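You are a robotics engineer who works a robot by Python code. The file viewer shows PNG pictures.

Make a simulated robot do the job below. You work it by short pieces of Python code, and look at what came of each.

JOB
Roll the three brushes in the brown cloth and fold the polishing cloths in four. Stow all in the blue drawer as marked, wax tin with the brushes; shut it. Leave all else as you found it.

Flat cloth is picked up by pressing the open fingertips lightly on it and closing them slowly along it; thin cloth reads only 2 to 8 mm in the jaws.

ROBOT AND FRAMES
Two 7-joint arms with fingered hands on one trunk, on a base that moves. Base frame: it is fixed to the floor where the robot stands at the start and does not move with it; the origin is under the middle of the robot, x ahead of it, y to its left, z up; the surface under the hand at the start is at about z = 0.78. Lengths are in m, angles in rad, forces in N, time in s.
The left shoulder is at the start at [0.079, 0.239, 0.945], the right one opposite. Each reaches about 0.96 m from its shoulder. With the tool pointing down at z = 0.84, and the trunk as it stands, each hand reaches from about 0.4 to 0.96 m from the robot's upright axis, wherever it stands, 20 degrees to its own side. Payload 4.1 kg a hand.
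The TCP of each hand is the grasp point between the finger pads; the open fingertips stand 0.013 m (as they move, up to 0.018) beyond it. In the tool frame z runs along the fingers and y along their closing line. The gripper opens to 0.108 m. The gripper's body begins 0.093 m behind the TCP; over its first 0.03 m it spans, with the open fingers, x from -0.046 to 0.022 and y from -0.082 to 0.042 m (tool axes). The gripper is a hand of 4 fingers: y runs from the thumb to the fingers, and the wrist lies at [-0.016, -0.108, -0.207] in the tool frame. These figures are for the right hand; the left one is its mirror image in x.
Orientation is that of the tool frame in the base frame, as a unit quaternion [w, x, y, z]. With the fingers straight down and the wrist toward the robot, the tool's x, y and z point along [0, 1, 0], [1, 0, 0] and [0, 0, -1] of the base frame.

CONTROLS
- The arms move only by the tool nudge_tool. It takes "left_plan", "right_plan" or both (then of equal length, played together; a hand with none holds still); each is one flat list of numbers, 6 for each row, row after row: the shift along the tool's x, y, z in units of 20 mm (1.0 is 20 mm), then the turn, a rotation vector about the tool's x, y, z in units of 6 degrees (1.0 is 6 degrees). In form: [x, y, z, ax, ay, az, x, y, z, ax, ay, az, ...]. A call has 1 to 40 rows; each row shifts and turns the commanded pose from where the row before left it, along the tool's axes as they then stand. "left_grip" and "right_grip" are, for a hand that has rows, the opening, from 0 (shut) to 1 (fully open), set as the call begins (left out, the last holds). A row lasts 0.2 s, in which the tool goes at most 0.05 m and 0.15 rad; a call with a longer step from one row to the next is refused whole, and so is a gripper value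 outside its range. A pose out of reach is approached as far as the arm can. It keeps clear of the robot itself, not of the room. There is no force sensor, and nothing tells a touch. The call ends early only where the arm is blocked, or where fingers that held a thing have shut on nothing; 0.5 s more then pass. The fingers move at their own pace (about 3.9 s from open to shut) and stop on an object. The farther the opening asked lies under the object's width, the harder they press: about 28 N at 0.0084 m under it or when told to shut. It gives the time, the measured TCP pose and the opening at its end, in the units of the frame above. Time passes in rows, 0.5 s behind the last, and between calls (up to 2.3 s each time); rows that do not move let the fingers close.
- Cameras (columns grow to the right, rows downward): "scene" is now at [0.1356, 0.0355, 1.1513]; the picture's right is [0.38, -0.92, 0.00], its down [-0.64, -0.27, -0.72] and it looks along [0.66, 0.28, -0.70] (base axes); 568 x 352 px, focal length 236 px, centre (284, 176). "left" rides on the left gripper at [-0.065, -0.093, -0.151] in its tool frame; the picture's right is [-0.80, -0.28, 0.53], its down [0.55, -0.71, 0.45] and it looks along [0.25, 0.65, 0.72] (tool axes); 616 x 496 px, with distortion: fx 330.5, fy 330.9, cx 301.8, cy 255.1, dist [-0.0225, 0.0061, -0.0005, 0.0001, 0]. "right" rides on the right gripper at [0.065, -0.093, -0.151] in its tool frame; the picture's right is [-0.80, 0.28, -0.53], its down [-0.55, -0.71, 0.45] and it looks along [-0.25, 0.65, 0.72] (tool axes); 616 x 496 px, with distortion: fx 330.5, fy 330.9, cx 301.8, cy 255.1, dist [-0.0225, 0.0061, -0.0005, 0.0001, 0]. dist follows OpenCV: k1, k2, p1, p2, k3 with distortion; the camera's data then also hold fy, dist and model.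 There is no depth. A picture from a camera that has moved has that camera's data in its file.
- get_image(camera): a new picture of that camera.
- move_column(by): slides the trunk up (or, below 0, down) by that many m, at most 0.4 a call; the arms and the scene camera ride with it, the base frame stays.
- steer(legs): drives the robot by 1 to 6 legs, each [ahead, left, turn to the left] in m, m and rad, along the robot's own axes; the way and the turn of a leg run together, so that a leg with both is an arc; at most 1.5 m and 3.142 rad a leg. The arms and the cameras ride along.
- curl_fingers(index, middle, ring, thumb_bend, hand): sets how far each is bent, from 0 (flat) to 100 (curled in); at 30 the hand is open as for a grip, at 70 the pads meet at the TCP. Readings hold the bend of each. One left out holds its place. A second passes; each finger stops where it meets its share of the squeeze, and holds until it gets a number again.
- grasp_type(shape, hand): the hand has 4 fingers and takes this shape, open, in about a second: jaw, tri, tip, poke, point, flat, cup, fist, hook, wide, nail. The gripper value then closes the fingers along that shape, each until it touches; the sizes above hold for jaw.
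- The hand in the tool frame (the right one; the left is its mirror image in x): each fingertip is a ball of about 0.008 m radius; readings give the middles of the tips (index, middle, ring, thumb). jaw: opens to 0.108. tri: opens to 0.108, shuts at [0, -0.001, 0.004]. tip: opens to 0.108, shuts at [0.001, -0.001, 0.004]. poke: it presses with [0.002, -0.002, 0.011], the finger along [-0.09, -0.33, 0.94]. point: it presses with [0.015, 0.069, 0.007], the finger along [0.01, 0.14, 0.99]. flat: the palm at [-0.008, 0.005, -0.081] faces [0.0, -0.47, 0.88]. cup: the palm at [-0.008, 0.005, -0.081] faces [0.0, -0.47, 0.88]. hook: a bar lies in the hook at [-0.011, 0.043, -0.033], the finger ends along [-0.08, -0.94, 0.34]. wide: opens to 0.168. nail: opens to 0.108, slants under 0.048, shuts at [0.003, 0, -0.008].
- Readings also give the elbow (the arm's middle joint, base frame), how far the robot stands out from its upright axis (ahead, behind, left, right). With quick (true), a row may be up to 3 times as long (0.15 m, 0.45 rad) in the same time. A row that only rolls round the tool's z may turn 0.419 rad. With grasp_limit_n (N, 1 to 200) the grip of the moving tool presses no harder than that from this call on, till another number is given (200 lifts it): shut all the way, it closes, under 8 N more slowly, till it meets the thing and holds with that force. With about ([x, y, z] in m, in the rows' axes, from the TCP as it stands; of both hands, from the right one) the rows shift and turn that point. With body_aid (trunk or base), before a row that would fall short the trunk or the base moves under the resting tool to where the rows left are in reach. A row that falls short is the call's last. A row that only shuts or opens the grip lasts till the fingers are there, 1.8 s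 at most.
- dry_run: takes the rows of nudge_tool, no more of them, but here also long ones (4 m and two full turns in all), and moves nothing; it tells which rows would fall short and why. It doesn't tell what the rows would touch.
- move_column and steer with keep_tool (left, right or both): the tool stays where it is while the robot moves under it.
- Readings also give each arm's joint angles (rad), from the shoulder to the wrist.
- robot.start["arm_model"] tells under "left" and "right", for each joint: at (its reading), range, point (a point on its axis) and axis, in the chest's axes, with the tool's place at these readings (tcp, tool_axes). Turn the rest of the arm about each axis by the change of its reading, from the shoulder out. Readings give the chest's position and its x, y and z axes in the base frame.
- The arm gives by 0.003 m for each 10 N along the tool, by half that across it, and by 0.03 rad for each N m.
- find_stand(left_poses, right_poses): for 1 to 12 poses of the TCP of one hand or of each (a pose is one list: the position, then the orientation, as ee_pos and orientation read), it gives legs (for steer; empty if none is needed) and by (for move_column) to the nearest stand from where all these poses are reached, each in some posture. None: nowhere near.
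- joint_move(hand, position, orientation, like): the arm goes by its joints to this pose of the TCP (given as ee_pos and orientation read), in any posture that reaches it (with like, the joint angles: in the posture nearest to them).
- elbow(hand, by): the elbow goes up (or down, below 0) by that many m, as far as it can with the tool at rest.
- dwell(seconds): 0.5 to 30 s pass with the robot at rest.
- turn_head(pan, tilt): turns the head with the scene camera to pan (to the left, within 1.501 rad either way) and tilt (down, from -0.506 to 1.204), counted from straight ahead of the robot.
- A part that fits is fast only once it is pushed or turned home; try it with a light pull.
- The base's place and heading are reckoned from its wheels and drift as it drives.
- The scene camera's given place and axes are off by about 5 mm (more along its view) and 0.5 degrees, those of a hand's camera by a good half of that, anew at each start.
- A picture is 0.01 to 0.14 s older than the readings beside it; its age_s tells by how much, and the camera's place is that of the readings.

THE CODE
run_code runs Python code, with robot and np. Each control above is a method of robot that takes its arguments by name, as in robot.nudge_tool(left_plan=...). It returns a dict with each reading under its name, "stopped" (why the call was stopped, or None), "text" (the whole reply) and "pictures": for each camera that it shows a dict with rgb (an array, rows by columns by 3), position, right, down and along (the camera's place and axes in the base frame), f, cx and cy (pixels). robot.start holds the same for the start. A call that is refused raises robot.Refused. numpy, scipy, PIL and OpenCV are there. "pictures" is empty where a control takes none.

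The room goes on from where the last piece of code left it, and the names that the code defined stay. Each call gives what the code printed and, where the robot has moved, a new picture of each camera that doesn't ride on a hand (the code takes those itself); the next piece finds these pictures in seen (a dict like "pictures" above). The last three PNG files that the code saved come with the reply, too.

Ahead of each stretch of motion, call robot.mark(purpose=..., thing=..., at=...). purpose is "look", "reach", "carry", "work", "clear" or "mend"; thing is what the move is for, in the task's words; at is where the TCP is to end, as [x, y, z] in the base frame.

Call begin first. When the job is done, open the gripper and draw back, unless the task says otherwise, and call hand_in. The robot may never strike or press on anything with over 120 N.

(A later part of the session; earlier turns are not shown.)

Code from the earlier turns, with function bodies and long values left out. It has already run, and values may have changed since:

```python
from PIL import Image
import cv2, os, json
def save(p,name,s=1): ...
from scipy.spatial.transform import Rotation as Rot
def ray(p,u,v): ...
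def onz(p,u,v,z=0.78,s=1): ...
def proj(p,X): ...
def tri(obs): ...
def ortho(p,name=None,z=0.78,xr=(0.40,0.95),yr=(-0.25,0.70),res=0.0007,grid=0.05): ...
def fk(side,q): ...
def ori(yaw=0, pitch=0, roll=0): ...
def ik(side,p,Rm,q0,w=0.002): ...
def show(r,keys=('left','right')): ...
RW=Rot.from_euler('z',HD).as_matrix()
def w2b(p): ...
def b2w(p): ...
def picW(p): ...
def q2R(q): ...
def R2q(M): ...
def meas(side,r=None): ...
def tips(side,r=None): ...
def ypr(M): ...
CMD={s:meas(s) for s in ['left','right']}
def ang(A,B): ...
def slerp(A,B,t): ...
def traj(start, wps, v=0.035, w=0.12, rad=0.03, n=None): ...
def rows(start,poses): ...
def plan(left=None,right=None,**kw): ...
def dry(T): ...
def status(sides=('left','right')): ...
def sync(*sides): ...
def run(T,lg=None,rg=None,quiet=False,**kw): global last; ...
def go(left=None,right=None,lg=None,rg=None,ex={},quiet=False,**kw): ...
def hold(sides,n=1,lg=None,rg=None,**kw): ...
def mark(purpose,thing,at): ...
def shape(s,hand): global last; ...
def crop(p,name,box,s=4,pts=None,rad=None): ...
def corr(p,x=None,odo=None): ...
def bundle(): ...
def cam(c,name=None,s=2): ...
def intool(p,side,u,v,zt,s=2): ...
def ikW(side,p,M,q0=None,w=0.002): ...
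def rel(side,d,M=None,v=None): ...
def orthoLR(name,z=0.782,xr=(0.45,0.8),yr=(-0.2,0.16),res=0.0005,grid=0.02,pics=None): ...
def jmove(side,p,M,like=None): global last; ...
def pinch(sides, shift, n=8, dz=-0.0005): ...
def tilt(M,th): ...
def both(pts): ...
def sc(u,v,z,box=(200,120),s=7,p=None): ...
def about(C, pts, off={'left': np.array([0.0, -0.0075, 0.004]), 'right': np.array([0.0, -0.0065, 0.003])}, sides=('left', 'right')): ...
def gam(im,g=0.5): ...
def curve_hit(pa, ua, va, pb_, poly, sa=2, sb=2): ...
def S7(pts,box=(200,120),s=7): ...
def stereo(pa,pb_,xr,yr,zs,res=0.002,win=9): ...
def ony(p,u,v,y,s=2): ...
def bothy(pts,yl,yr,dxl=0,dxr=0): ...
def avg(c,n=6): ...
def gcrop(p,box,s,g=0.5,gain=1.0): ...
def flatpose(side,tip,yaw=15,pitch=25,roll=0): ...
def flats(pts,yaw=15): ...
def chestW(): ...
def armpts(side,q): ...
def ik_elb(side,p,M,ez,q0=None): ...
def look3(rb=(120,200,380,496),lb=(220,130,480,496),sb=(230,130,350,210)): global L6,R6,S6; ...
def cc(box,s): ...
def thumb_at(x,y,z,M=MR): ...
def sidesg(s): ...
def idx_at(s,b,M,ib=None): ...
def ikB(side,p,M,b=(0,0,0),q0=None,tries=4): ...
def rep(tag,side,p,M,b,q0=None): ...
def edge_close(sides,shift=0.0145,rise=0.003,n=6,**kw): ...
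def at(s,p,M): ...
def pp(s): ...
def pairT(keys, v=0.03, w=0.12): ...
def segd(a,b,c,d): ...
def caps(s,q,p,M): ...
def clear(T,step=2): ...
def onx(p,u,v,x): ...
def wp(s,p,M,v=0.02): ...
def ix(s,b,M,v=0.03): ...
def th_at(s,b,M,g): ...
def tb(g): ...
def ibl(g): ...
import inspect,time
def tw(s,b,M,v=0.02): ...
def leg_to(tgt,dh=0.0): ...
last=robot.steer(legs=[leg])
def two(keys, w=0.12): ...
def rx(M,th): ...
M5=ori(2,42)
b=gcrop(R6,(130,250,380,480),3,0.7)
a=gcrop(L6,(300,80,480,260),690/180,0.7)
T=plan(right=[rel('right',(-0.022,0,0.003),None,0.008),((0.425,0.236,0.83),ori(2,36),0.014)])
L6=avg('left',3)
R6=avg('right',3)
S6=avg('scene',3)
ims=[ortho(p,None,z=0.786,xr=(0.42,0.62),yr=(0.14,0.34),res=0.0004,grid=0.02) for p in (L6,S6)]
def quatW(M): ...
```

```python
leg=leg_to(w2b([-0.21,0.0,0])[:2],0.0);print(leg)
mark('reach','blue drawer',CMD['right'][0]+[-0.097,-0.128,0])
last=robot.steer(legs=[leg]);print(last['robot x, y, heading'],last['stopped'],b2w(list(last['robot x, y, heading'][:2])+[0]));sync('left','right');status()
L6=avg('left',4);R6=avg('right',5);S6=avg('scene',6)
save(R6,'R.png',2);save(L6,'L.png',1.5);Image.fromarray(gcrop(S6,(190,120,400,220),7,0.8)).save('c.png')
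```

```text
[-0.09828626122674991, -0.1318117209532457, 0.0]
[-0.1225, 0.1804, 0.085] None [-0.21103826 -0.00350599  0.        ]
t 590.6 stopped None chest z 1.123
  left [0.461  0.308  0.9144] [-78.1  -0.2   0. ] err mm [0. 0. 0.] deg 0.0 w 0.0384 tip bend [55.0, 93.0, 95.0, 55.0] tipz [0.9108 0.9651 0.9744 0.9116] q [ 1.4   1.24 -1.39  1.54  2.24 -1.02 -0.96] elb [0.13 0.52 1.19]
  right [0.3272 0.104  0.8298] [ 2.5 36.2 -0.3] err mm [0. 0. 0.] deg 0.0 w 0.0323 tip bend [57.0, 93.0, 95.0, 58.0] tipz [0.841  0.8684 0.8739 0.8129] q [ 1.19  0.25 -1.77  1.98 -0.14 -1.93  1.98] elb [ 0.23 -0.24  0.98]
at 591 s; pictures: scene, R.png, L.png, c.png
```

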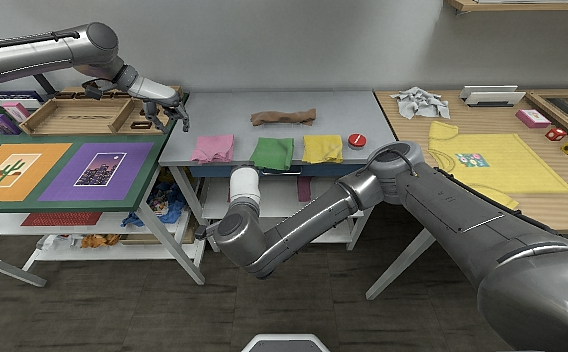

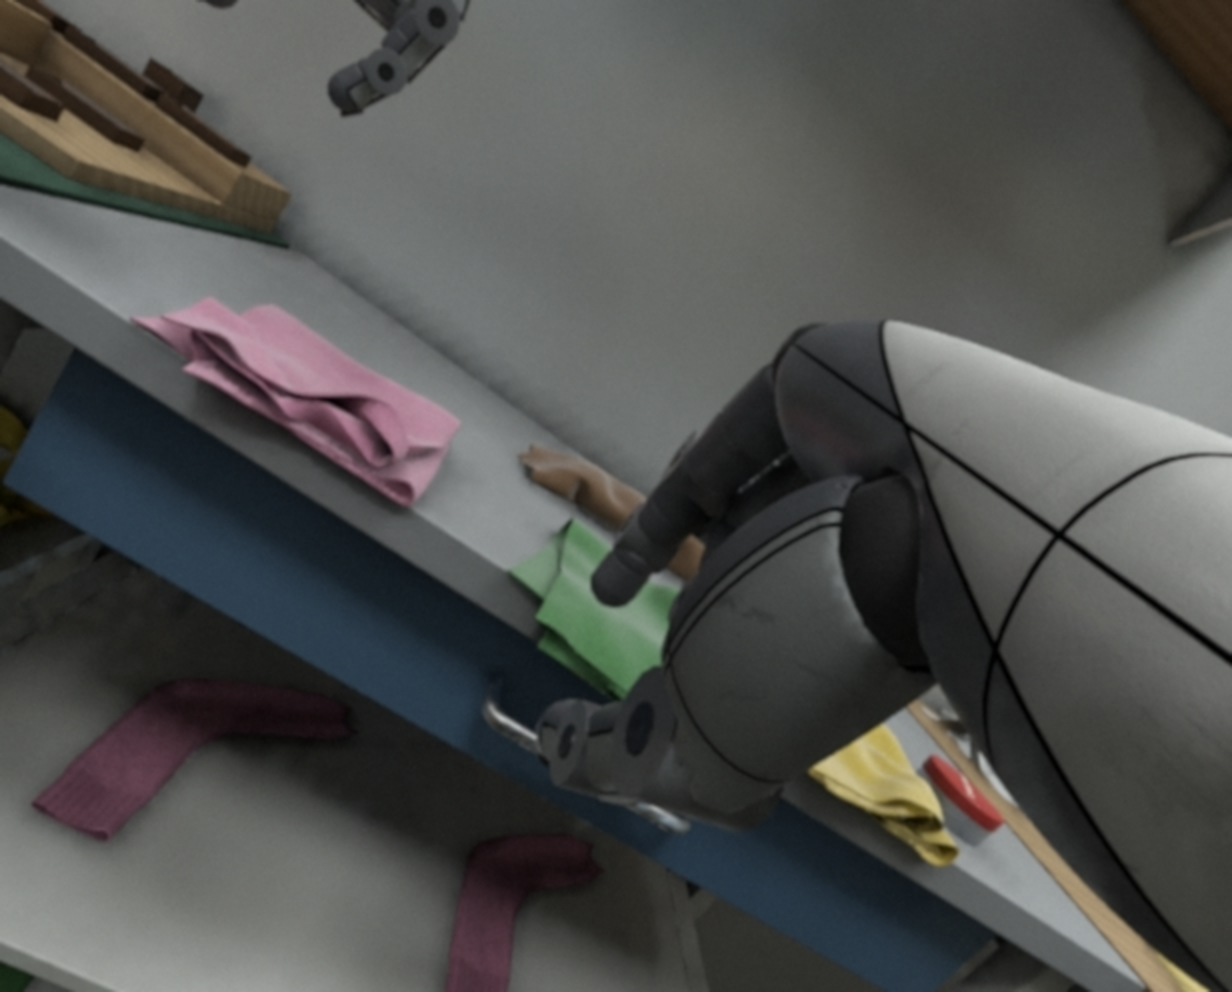

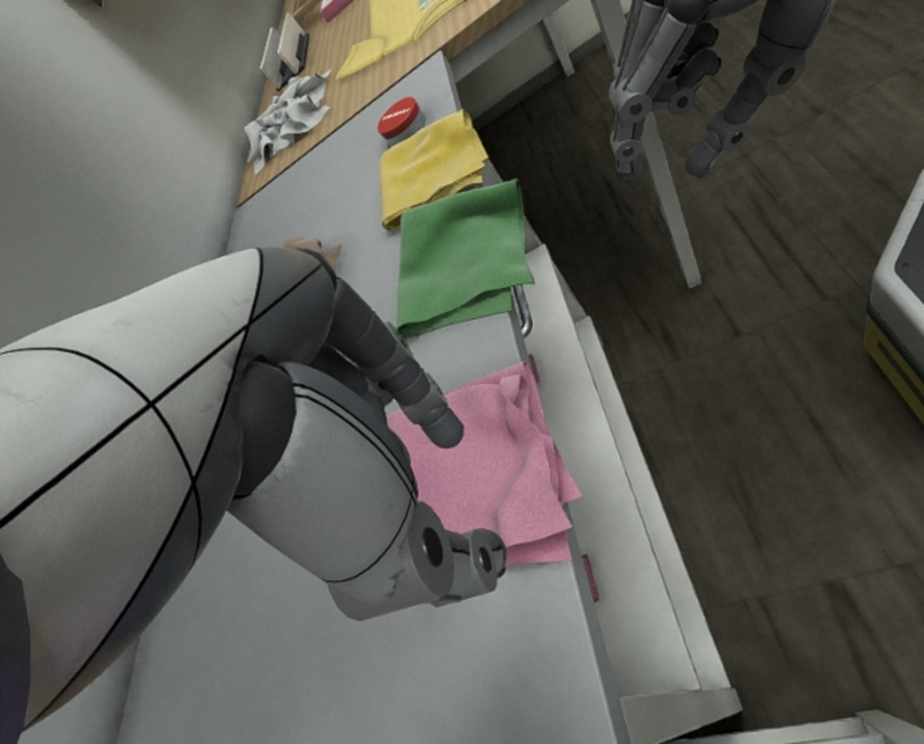

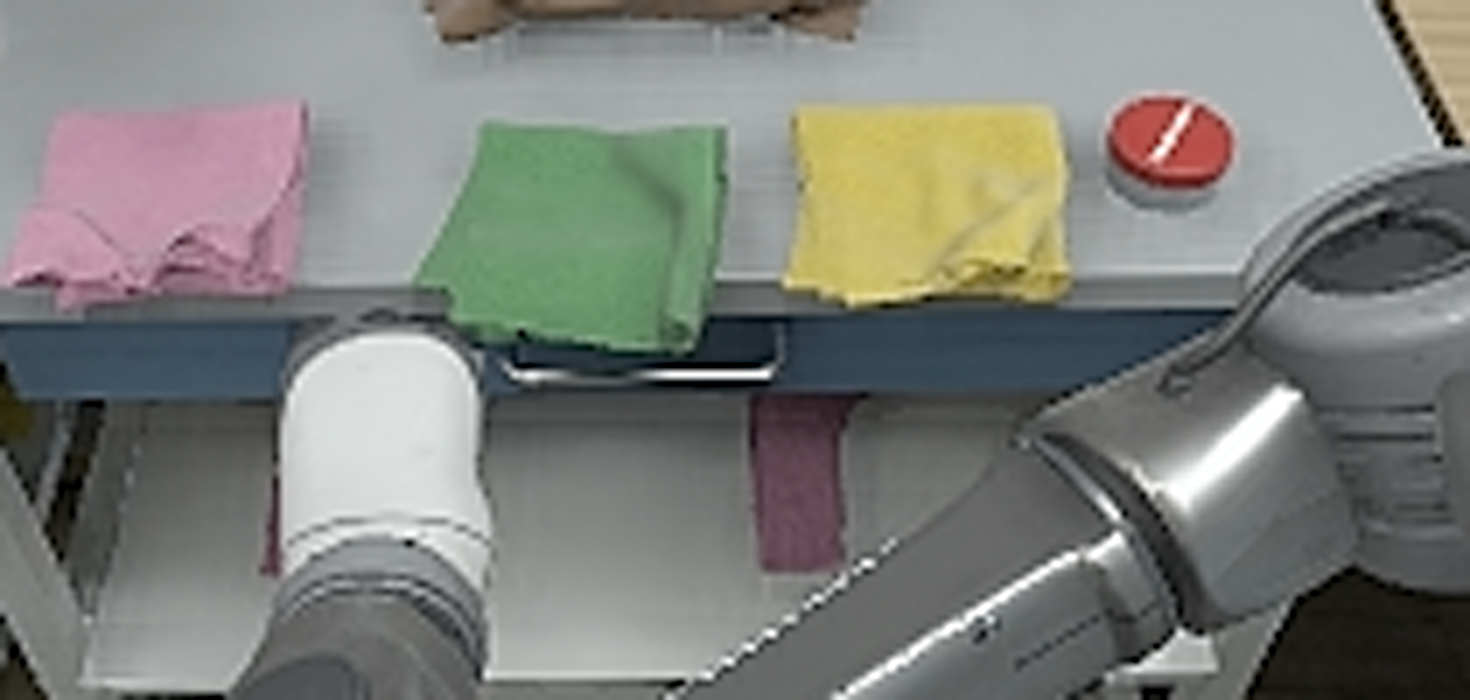

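```python
cs=cc((190,120,400,220),7)
Image.fromarray(gcrop(R6,(215,310,375,440),7,0.6)).save('b.png');Image.fromarray(gcrop(L6,(320,160,380,240),10,0.7)).save('a.png')
print('bar left bend',tri([(R6,488,713,2),(S6,*cs(512,373),1),(L6,527,326,1.5)]))
print('bar left bend RL',tri([(R6,488,713,2),(L6,527,326,1.5)]))
print('bar right bend',tri([(R6,683,826,2),(S6,*cs(772,373),1)]))
print('front lower left',tri([(R6,4,484,2),(S6,*cs(22,400),1)]))
for x in (0.49,0.50,0.51,0.52): print(x,'LL',onx(R6,2,242,x).round(3),'LR',onx(R6,475,492,x).round(3),'low mid',onx(R6,235,376,x).round(3),'S low',onx(S6,*cs(900,394),x).round(3),'post root',onx(R6,248.5,339,x).round(3))
print('edge',[onz(L6,u,v,0.7805,1.5).round(3) for u,v in [(517,340),(590,640)]],[onz(R6,u,v,0.7805,2).round(3) for u,v in [(60,277),(470,548)]])
```

```text
bar left bend (array([0.4793, 0.0738, 0.7026]), [0.0028, 0.0007, 0.0024])
bar left bend RL (array([0.479 , 0.0737, 0.7023]), [0.0026, 0.0026])
bar right bend (array([ 0.4785, -0.0589,  0.7022]), [0.0004, 0.0004])
front lower left (array([0.5099, 0.3466, 0.6508]), [0.0001, 0.0001])
0.49 LL [0.49  0.336 0.665] LR [ 0.49  -0.307  0.693] low mid [0.49  0.066 0.666] S low [ 0.49  -0.128  0.672] post root [0.49  0.08  0.715]
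0.5 LL [0.5   0.341 0.658] LR [ 0.5   -0.321  0.687] low mid [0.5   0.063 0.659] S low [ 0.5   -0.131  0.661] post root [0.5   0.078 0.709]
0.51 LL [0.51  0.347 0.651] LR [ 0.51  -0.336  0.681] low mid [0.51  0.06  0.653] S low [ 0.51  -0.133  0.649] post root [0.51  0.075 0.704]
0.52 LL [0.52  0.352 0.644] LR [ 0.52  -0.35   0.675] low mid [0.52  0.057 0.646] S low [ 0.52  -0.135  0.638] post root [0.52  0.073 0.698]
edge [array([0.469, 0.147, 0.78 ]), array([0.47 , 0.353, 0.78 ])] [array([0.461, 0.338, 0.78 ]), array([0.46 , 0.137, 0.78 ])]
at 591 s; pictures: b.png, a.png
```

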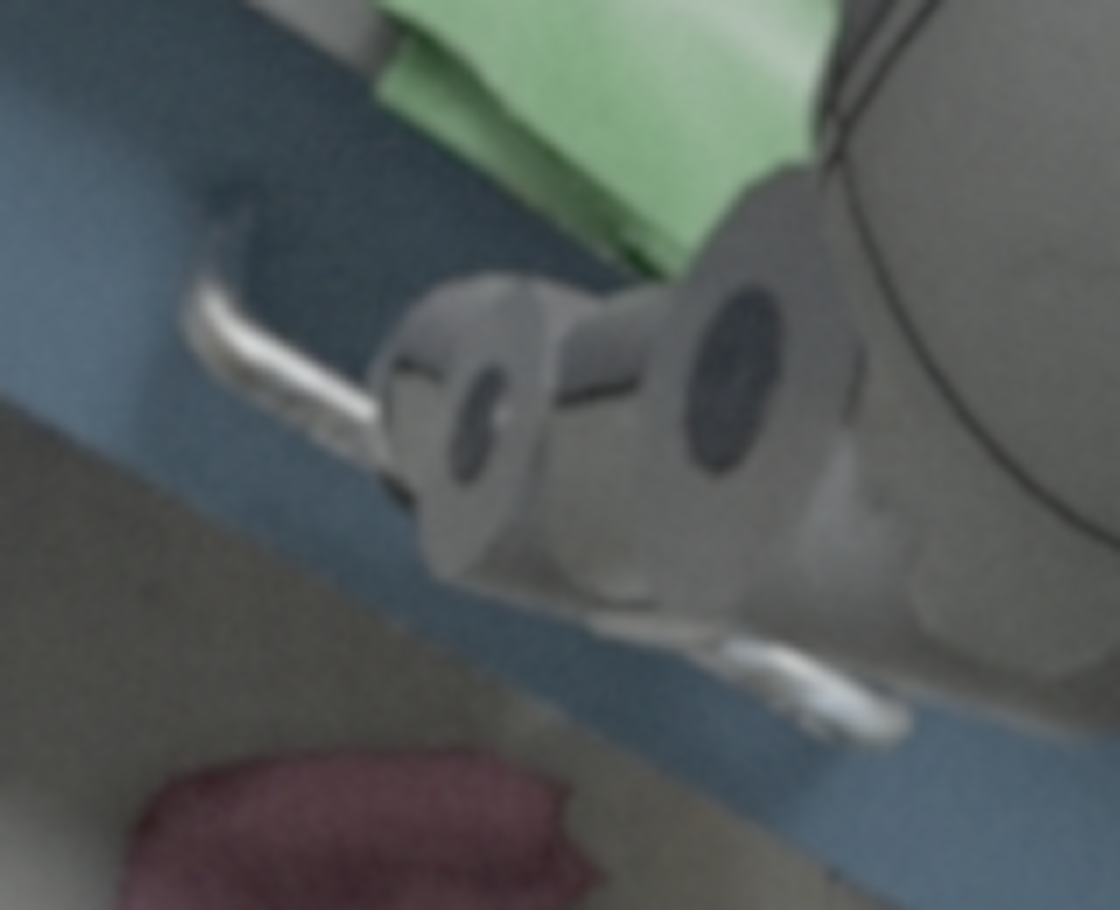

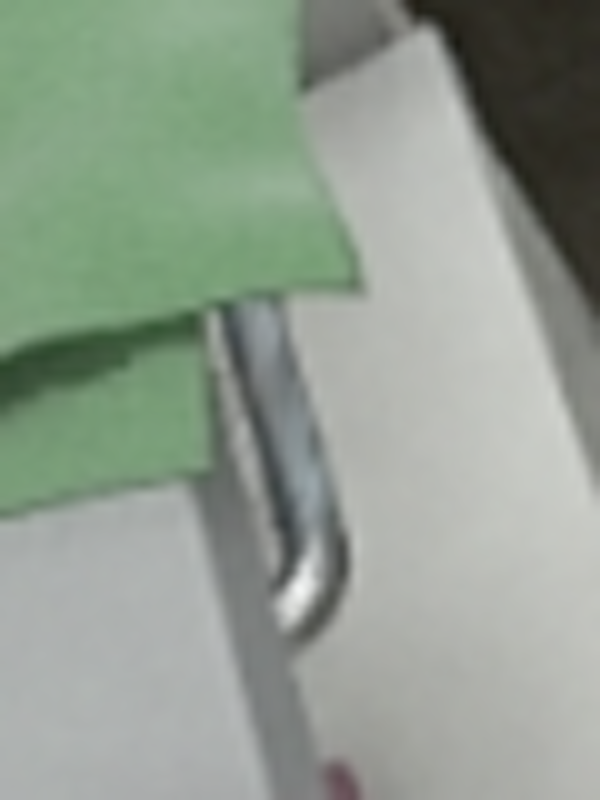

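```python
print('green FR',tri([(S6,*cs(683,352),1),(L6,517,181,1.5)]),'green FL',tri([(S6,*cs(452,322),1),(L6,533,284,1.5),(R6,537,618,2)]),'green FL2',tri([(S6,*cs(470,340),1),(R6,537,647,2)]))
for yaw in (0,12):
  for pt in (88,):
    M=ori(yaw,pt)
    T=plan(right=[((0.375,0.04,0.715),ori(yaw,pt-4)),((0.43,0.03,0.70),M),((0.489,0.03,0.70),M),((0.22,0.03,0.70),M)],rad=0.0)
    print(yaw,pt);dry(T)
    q=np.array(last['right_joint angles'])
    for p,Mi in T['right'][::3]+[T['right'][-1]]:
        q,e,m=ikW('right',p,Mi,q);P=armpts('right',q);print('   ',p.round(2),'err %.1f marg %.2f'%(e*1e3,m),q.round(2),'elb',P[3].round(2))
```

```text
green FR (array([ 0.4251, -0.014 ,  0.7854]), [0.0058, 0.0058]) green FL (array([0.4465, 0.0946, 0.7749]), [0.0008, 0.0011, 0.0007]) green FL2 (array([0.4453, 0.0865, 0.764 ]), [0.001, 0.001])
0 88
DRY 18 rows: every row is in reach
right fingertips at the last pose, as now bent (base frame): [[0.309, 0.25, 0.724], [0.254, 0.236, 0.698], [0.247, 0.218, 0.694], [0.307, 0.248, 0.676]]
    [0.33 0.09 0.81] err 0.1 marg 0.47 [ 0.55  0.14 -1.3   1.79 -0.83 -1.53  1.39] elb [ 0.08 -0.25  0.8 ]
    [0.35 0.07 0.76] err 0.0 marg 0.54 [ 0.32  0.14 -1.14  1.46 -1.47 -1.19  1.77] elb [-0.   -0.26  0.76]
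    [0.38 0.04 0.71] err 0.0 marg 0.51 [ 0.41  0.11 -1.19  0.96 -1.83 -1.44  2.3 ] elb [ 0.03 -0.24  0.78]
    [0.48 0.03 0.7 ] err 0.1 marg 0.28 [ 0.66 -0.08 -1.24  0.32 -1.71 -1.52  2.69] elb [ 0.1  -0.16  0.82]
    [0.39 0.03 0.7 ] err 0.0 marg 0.47 [ 0.47  0.07 -1.19  0.76 -1.85 -1.52  2.44] elb [ 0.05 -0.23  0.78]
    [0.29 0.03 0.7 ] err 0.0 marg 0.46 [ 0.26  0.13 -1.2   1.04 -1.99 -1.54  2.28] elb [-0.03 -0.26  0.76]
    [0.22 0.03 0.7 ] err 0.0 marg 0.44 [ 0.14  0.16 -1.23  1.16 -2.08 -1.57  2.21] elb [-0.07 -0.27  0.75]
12 88
DRY 19 rows: every row is in reach
right fingertips at the last pose, as now bent (base frame): [[0.309, 0.251, 0.724], [0.258, 0.226, 0.698], [0.254, 0.206, 0.695], [0.307, 0.248, 0.676]]
    [0.33 0.1  0.81] err 0.0 marg 0.47 [ 0.58  0.17 -1.33  1.82 -0.79 -1.54  1.42] elb [ 0.09 -0.26  0.81]
    [0.35 0.07 0.77] err 0.0 marg 0.62 [ 0.36  0.22 -1.18  1.54 -1.39 -1.12  1.79] elb [ 0.01 -0.29  0.77]
    [0.37 0.04 0.72] err 0.0 marg 0.64 [ 0.45  0.25 -1.27  1.13 -1.78 -1.31  2.36] elb [ 0.05 -0.29  0.79]
    [0.46 0.03 0.7 ] err 0.0 marg 0.26 [ 0.63  0.1  -1.32  0.58 -1.78 -1.45  2.74] elb [ 0.1  -0.23  0.82]
    [0.42 0.03 0.7 ] err 0.0 marg 0.37 [ 0.56  0.16 -1.31  0.75 -1.82 -1.45  2.64] elb [ 0.08 -0.25  0.8 ]
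    [0.32 0.03 0.7 ] err 0.0 marg 0.54 [ 0.38  0.24 -1.31  1.05 -1.93 -1.47  2.45] elb [ 0.02 -0.29  0.77]
    [0.22 0.03 0.7 ] err 0.0 marg 0.50 [ 0.22  0.28 -1.34  1.23 -2.05 -1.51  2.32] elb [-0.04 -0.32  0.76]
    [0.22 0.03 0.7 ] err 0.0 marg 0.50 [ 0.22  0.28 -1.34  1.23 -2.05 -1.51  2.32] elb [-0.04 -0.32  0.76]
at 591 s; pictures: scene
```

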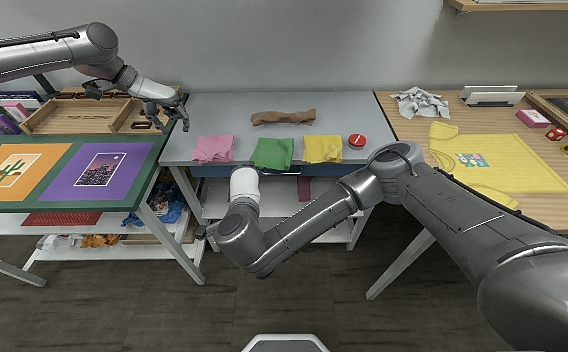

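```python
mark('reach','blue drawer handle',(0.489,0.012,0.70))
shape('jaw','right')
MH=ori(2,88)
T=plan(right=[((0.365,0.035,0.722),ori(2,80)),((0.415,0.014,0.70),MH)],rad=0.03,n=14)
dry(T);run(T,rg=0.28);print(tips('right').round(4),last['right_fingertips'])
R6=avg('right',4);L6=avg('left',3);save(R6,'R.png',2);Image.fromarray(gcrop(L6,(300,90,500,270),5,0.7)).save('a.png')
```

```text
right jaw 0.1021 [31.0, 33.0, 34.0, 32.0] [[0.0084, 0.0614, 0.0043], [-0.0101, 0.0582, 0.0038], [-0.0278, 0.0567, 0.0011], [-0.0075, -0.0599, 0.0019]]
DRY 14 rows: every row is in reach
right fingertips at the last pose, as now bent (base frame): [[0.505, 0.26, 0.761], [0.507, 0.241, 0.758], [0.506, 0.223, 0.757], [0.501, 0.243, 0.64]]
t 595.0 stopped None chest z 1.1234
  right [0.4152 0.0136 0.6999] [ 6.8 88.  -4.7] err mm [ 0.2 -0.4 -0.1] deg 0.2 w 0.0304 jaw bend [59.0, 59.0, 59.0, 59.0] tipz [0.7229 0.7221 0.7243 0.677 ] q [ 0.74  0.13 -1.84  0.77 -1.18 -1.78  2.51] elb [ 0.12 -0.23  0.83]
[[ 0.4194  0.0229  0.7229]
 [ 0.4204  0.0042  0.7221]
 [ 0.4166 -0.013   0.7243]
 [ 0.4176  0.0123  0.677 ]] [[0.0091, 0.0232, 0.0037], [-0.0097, 0.0223, 0.0041], [-0.0267, 0.0243, -0.0005], [-0.0013, -0.0228, 0.0032]]
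at 595 s; pictures: scene, R.png, a.png
```

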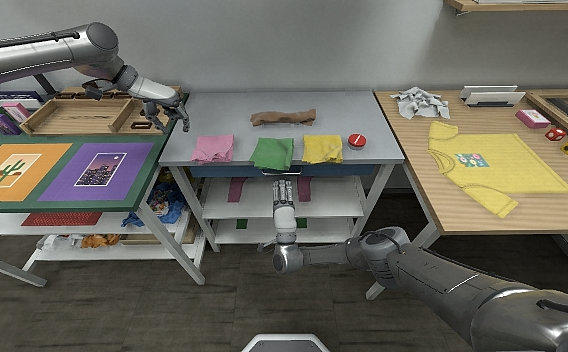

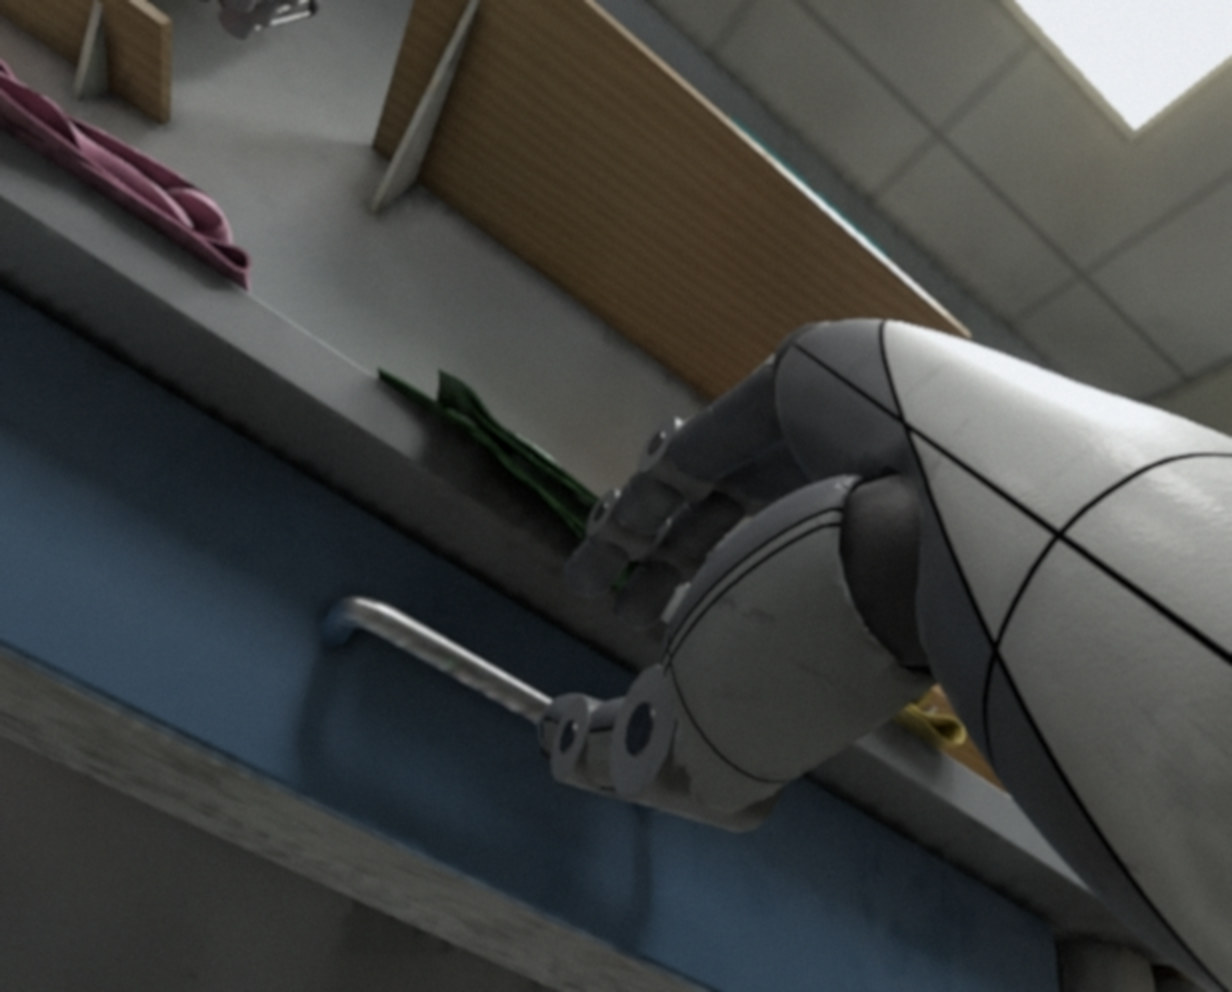

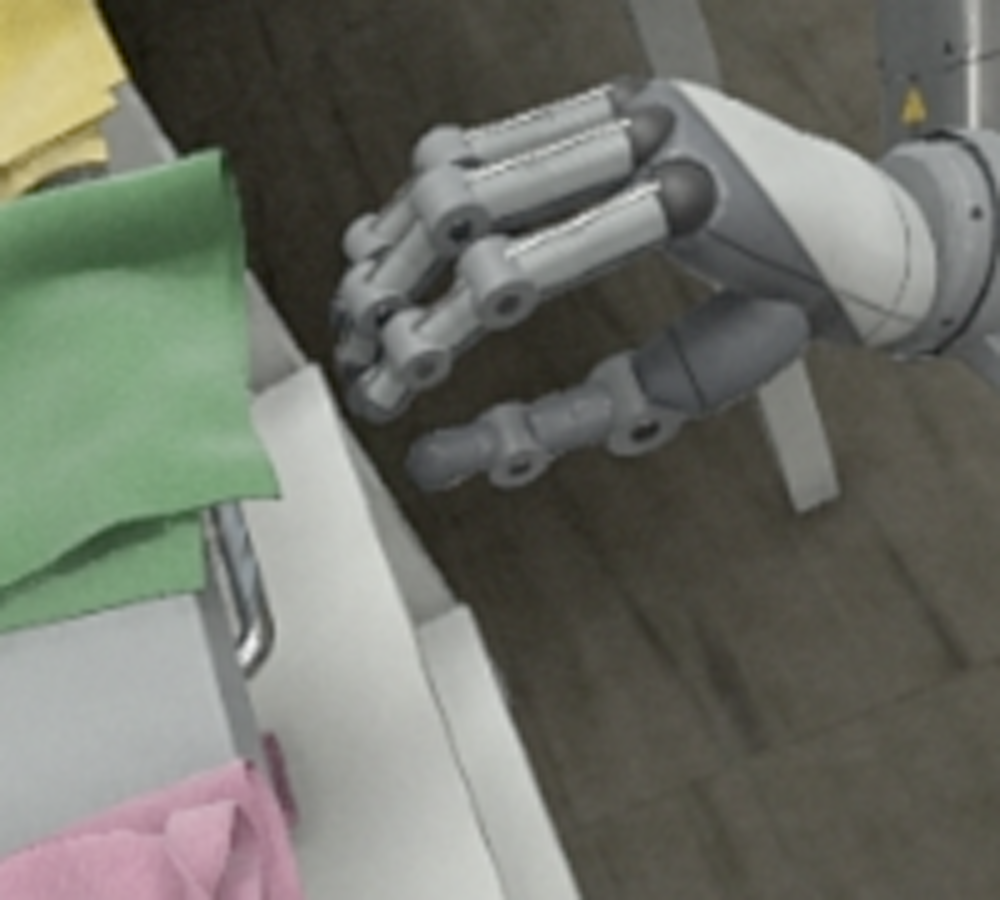

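```python
ca=cc((300,90,500,270),5)
print(tri([(R6,360,608,2),(L6,*ca(258,635),1)]))
for x in (0.468,0.472,0.476,0.48): print(x,[onx(R6,u/2,v/2,x).round(4) for u,v in [(400,630),(470,669),(535,708)]],'L',onx(L6,*ca(238,540),x).round(3))
for x in (0.505,0.512,0.52): print(x,'root',onx(R6,333/2,634/2,x).round(3),'low',onx(R6,300/2,792/2,x).round(3),'top',onx(R6,400/2,525/2,x).round(3))
print('table under edge',onx(R6,300/2,440/2,0.468).round(3))
# knuckles
print('idx PIP',tri([(R6,660,440,2),(L6,*ca(511,303),1)]),'idx DIP',tri([(R6,598,513,2),(L6,*ca(428,368),1)]))
print('green low',[onx(R6,u/2,v/2,0.445).round(3) for u,v in [(470,430),(580,535),(618,592)]])
```

```text
(array([0.4796, 0.0708, 0.7019]), [0.0018, 0.0018])
0.468 [array([0.468, 0.058, 0.696]), array([0.468 , 0.0325, 0.6961]), array([0.468 , 0.0072, 0.6952])] L [0.468 0.065 0.737]
0.472 [array([0.472 , 0.0578, 0.6976]), array([0.472 , 0.0317, 0.6977]), array([0.472 , 0.0059, 0.6968])] L [0.472 0.05  0.722]
0.476 [array([0.476 , 0.0575, 0.6993]), array([0.476 , 0.0309, 0.6993]), array([0.476 , 0.0046, 0.6984])] L [0.476 0.036 0.708]
0.48 [array([0.48  , 0.0572, 0.7009]), array([0.48  , 0.0301, 0.7009]), array([0.48  , 0.0033, 0.7001])] L [0.48  0.022 0.693]
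0.505 root [0.505 0.075 0.698] low [0.505 0.057 0.649] top [0.505 0.076 0.749]
0.512 root [0.512 0.075 0.7  ] low [0.512 0.056 0.65 ] top [0.512 0.077 0.753]
0.52 root [0.52  0.075 0.703] low [0.52  0.056 0.651] top [0.52  0.077 0.757]
table under edge [0.468 0.118 0.736]
idx PIP (array([0.3783, 0.0323, 0.737 ]), [0.0008, 0.0008]) idx DIP (array([0.4055, 0.0315, 0.7286]), [0.0002, 0.0002])
green low [array([0.445, 0.074, 0.761]), array([0.445, 0.023, 0.748]), array([0.445, 0.002, 0.736])]
at 595 s; pictures: none, as the robot has not moved
```

```python
im=gcrop(R6,(130,130,400,380),4.2,0.5).copy()
def dl(P,Q,col):
    uv=(proj(R6,np.linspace(P,Q,30))-[130,130]+0.5)*4.2
    for a in uv[::2]: cv2.circle(im,(int(a[0]),int(a[1])),2,col,-1)
dl([0.468,0.2,0.7805],[0.468,-0.1,0.7805],(255,0,0));dl([0.468,0.2,0.7555],[0.468,-0.1,0.7555],(255,255,0));dl([0.512,0.2,0.753],[0.512,-0.1,0.753],(0,255,255))
dl([0.445,0.0865,0.764],[0.425,-0.03,0.764],(255,0,255))
Image.fromarray(im).save('b.png')
print([onx(R6,u/2,v/2,x).round(3) for u,v,x in [(470,430,0.444),(580,535,0.434),(618,592,0.43)]])
```

```text
[array([0.444, 0.074, 0.76 ]), array([0.434, 0.026, 0.74 ]), array([0.43 , 0.008, 0.726])]
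at 595 s; pictures: b.png
```

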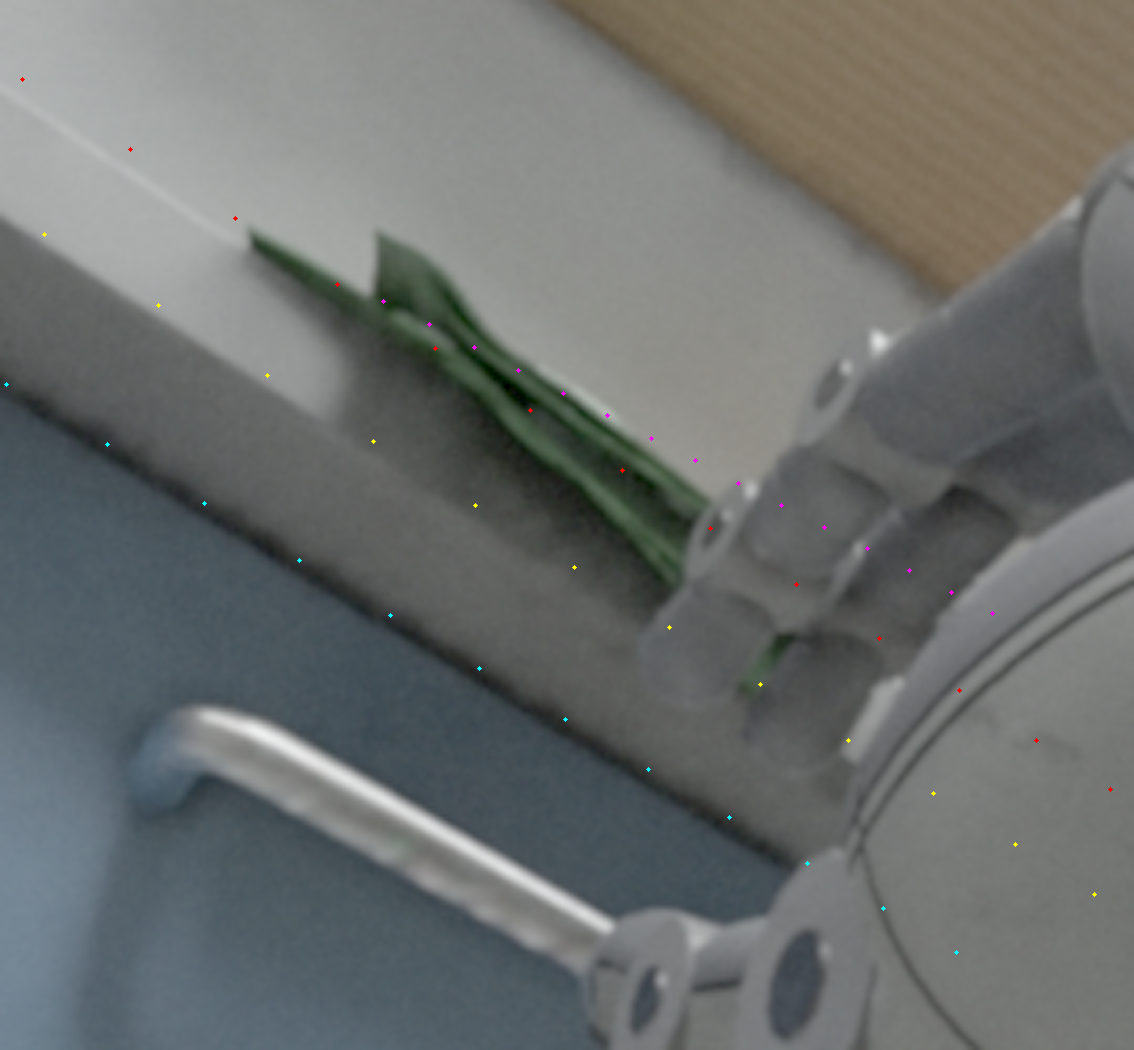

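```python
T=plan(right=[((0.435,0.040,0.698),MH,0.018),((0.465,0.041,0.698),MH,0.015),((0.488,0.041,0.698),MH,0.009)],rad=0.012)
dry(T);mark('reach','blue drawer handle',T['right'][-1][0]);run(T)
hold(['right'],1,rg=0.0);print(tips('right').round(4),last['right_fingertips'])
R6=avg('right',4);L6=avg('left',3);Image.fromarray(gcrop(R6,(180,200,420,440),4.5,0.5)).save('b.png');Image.fromarray(gcrop(L6,(300,110,460,270),6,0.7)).save('a.png')
```

```text
DRY 7 rows: every row is in reach
right fingertips at the last pose, as now bent (base frame): [[0.574, 0.293, 0.72], [0.576, 0.274, 0.72], [0.574, 0.256, 0.722], [0.573, 0.282, 0.675]]
t 597.1 stopped None chest z 1.1234
  right [0.4892 0.0417 0.6964] [ 8.  87.9 -6.1] err mm [ 1.2  0.7 -1.6] deg 0.2 w 0.0304 jaw bend [59.0, 59.0, 59.0, 59.0] tipz [0.7194 0.7186 0.7208 0.6735] q [ 0.75 -0.15 -1.83  0.14 -1.12 -1.56  2.82] elb [ 0.09 -0.13  0.84]
t 599.2 stopped None chest z 1.1234
  right [0.4896 0.0418 0.6968] [ 8.  87.9 -6.1] err mm [ 1.6  0.8 -1.2] deg 0.2 w 0.0 jaw bend [70.0, 71.0, 70.0, 71.0] tipz [0.7053 0.701  0.7051 0.6937] q [ 0.75 -0.15 -1.83  0.14 -1.12 -1.56  2.81] elb [ 0.09 -0.13  0.84]
[[0.4927 0.0511 0.7053]
 [0.4945 0.032  0.701 ]
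 [0.4913 0.0147 0.7051]
 [0.4913 0.043  0.6937]] [[0.0092, 0.0087, 0.0031], [-0.0099, 0.0043, 0.0044], [-0.0271, 0.0082, 0.0004], [0.0012, -0.003, 0.0018]]
at 599 s; pictures: scene, b.png, a.png
```

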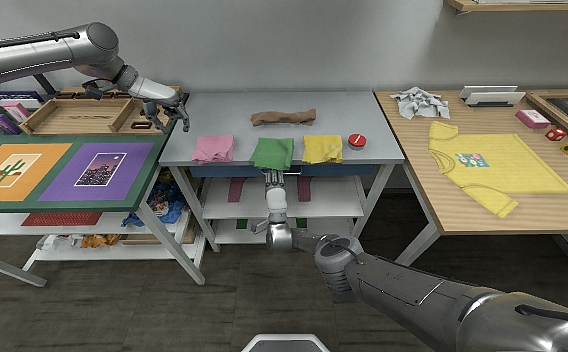

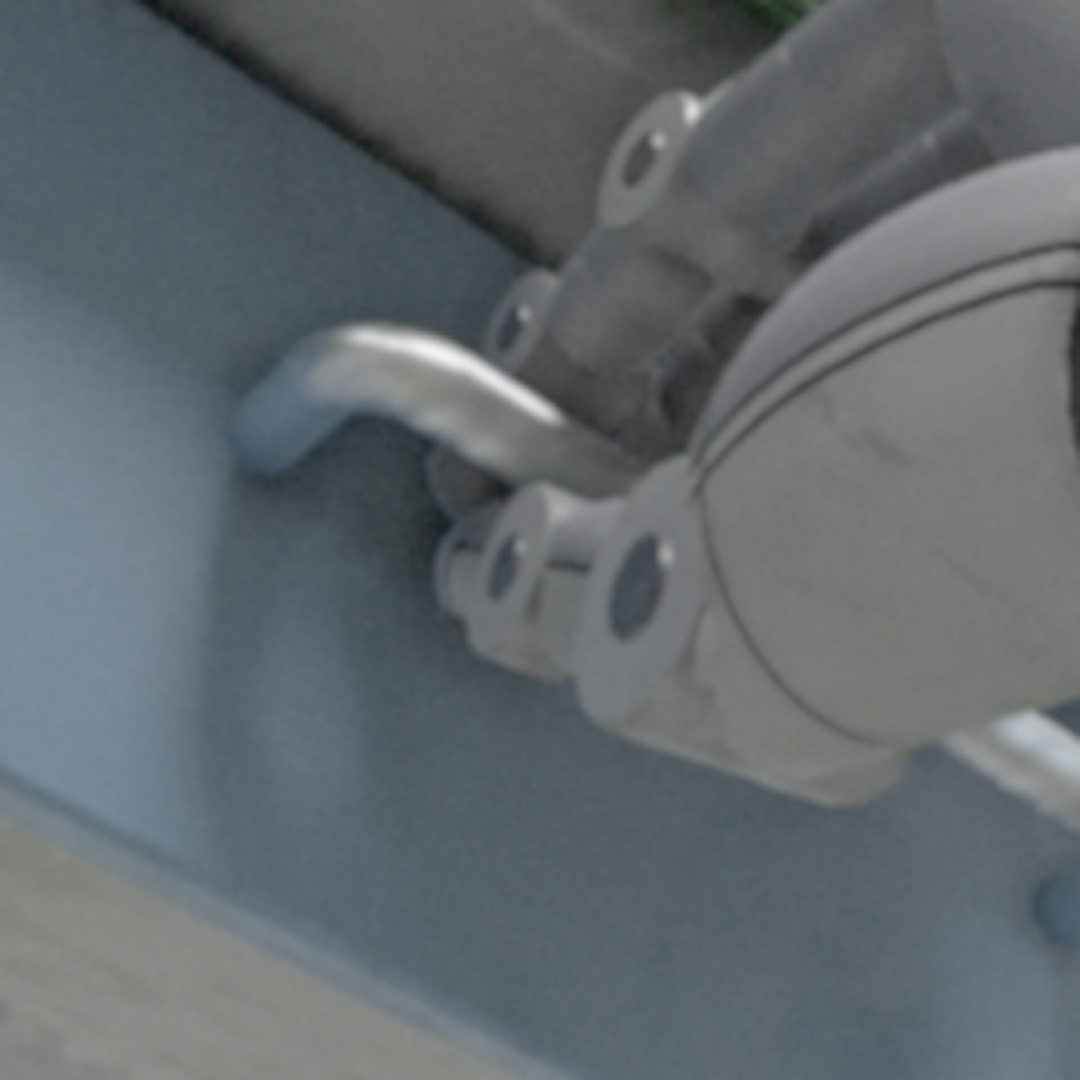

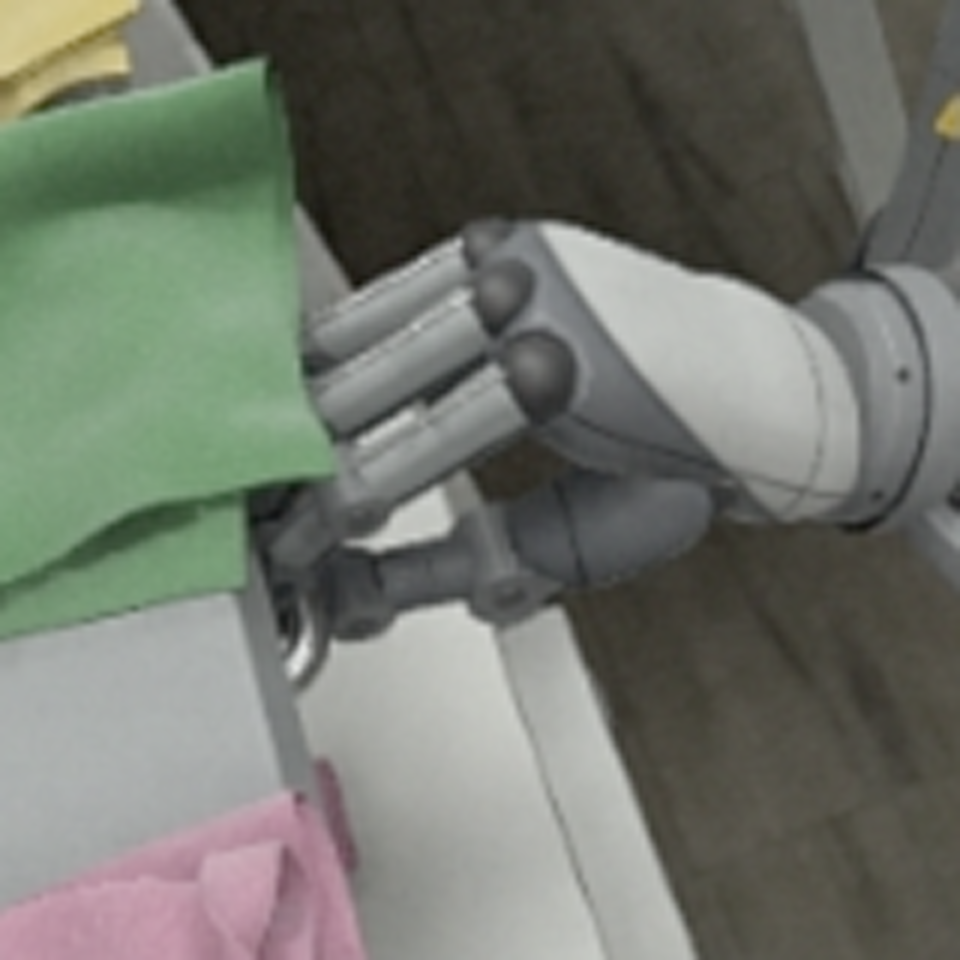

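```python
mark('work','blue drawer',(0.23,0.041,0.698))
T=plan(right=[((0.465,0.041,0.698),MH,0.005),((0.43,0.041,0.698),MH,0.009)],rad=0)
run(T);print(last['right_fingertips'])
R6=cam('right');a=gcrop(R6,(180,200,420,440),3,0.5)
e=meas('right')[0]-CMD['right'][0]
if abs(e[0])<0.012 and last['right_gripper_width']<0.012:
    run(plan(right=[((0.29,0.041,0.698),MH,0.016)]));print(last['right_fingertips'])
R6=avg('right',2);L6=avg('left',3);S6=avg('scene',4)
Image.fromarray(np.hstack([a,gcrop(R6,(180,200,420,440),3,0.5)])).save('b.png');save(L6,'L.png',1.5);Image.fromarray(gcrop(S6,(150,110,420,260),5.5,0.8)).save('c.png')
```

```text
t 601.5 stopped None chest z 1.1234
  right [0.4356 0.0405 0.6972] [ 14.4  87.7 -12.3] err mm [ 5.6 -0.5 -0.8] deg 0.6 w 0.0 jaw bend [70.0, 72.0, 71.0, 74.0] tipz [0.7051 0.6969 0.7027 0.696 ] q [ 0.74  0.04 -1.81  0.61 -1.18 -1.72  2.56] elb [ 0.11 -0.2   0.83]
[[0.0032, 0.0081, 0.0035], [-0.0087, -0.0003, 0.0029], [-0.028, 0.0053, 0.0001], [0.0023, -0.0011, 0.001]]
t 603.8 stopped None chest z 1.1234
  right [0.2957 0.0396 0.6974] [ 14.4  87.7 -12.3] err mm [ 5.7 -1.4 -0.6] deg 0.6 w 0.0 jaw bend [70.0, 72.0, 71.0, 74.0] tipz [0.7053 0.6971 0.7029 0.6954] q [ 0.47  0.16 -1.58  1.01 -1.63 -1.75  2.25] elb [ 0.04 -0.26  0.78]
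[[0.0032, 0.0081, 0.0035], [-0.0087, -0.0003, 0.0029], [-0.028, 0.0053, 0.0001], [0.002, -0.0019, 0.0011]]
at 604 s; pictures: scene, b.png, L.png, c.png
```

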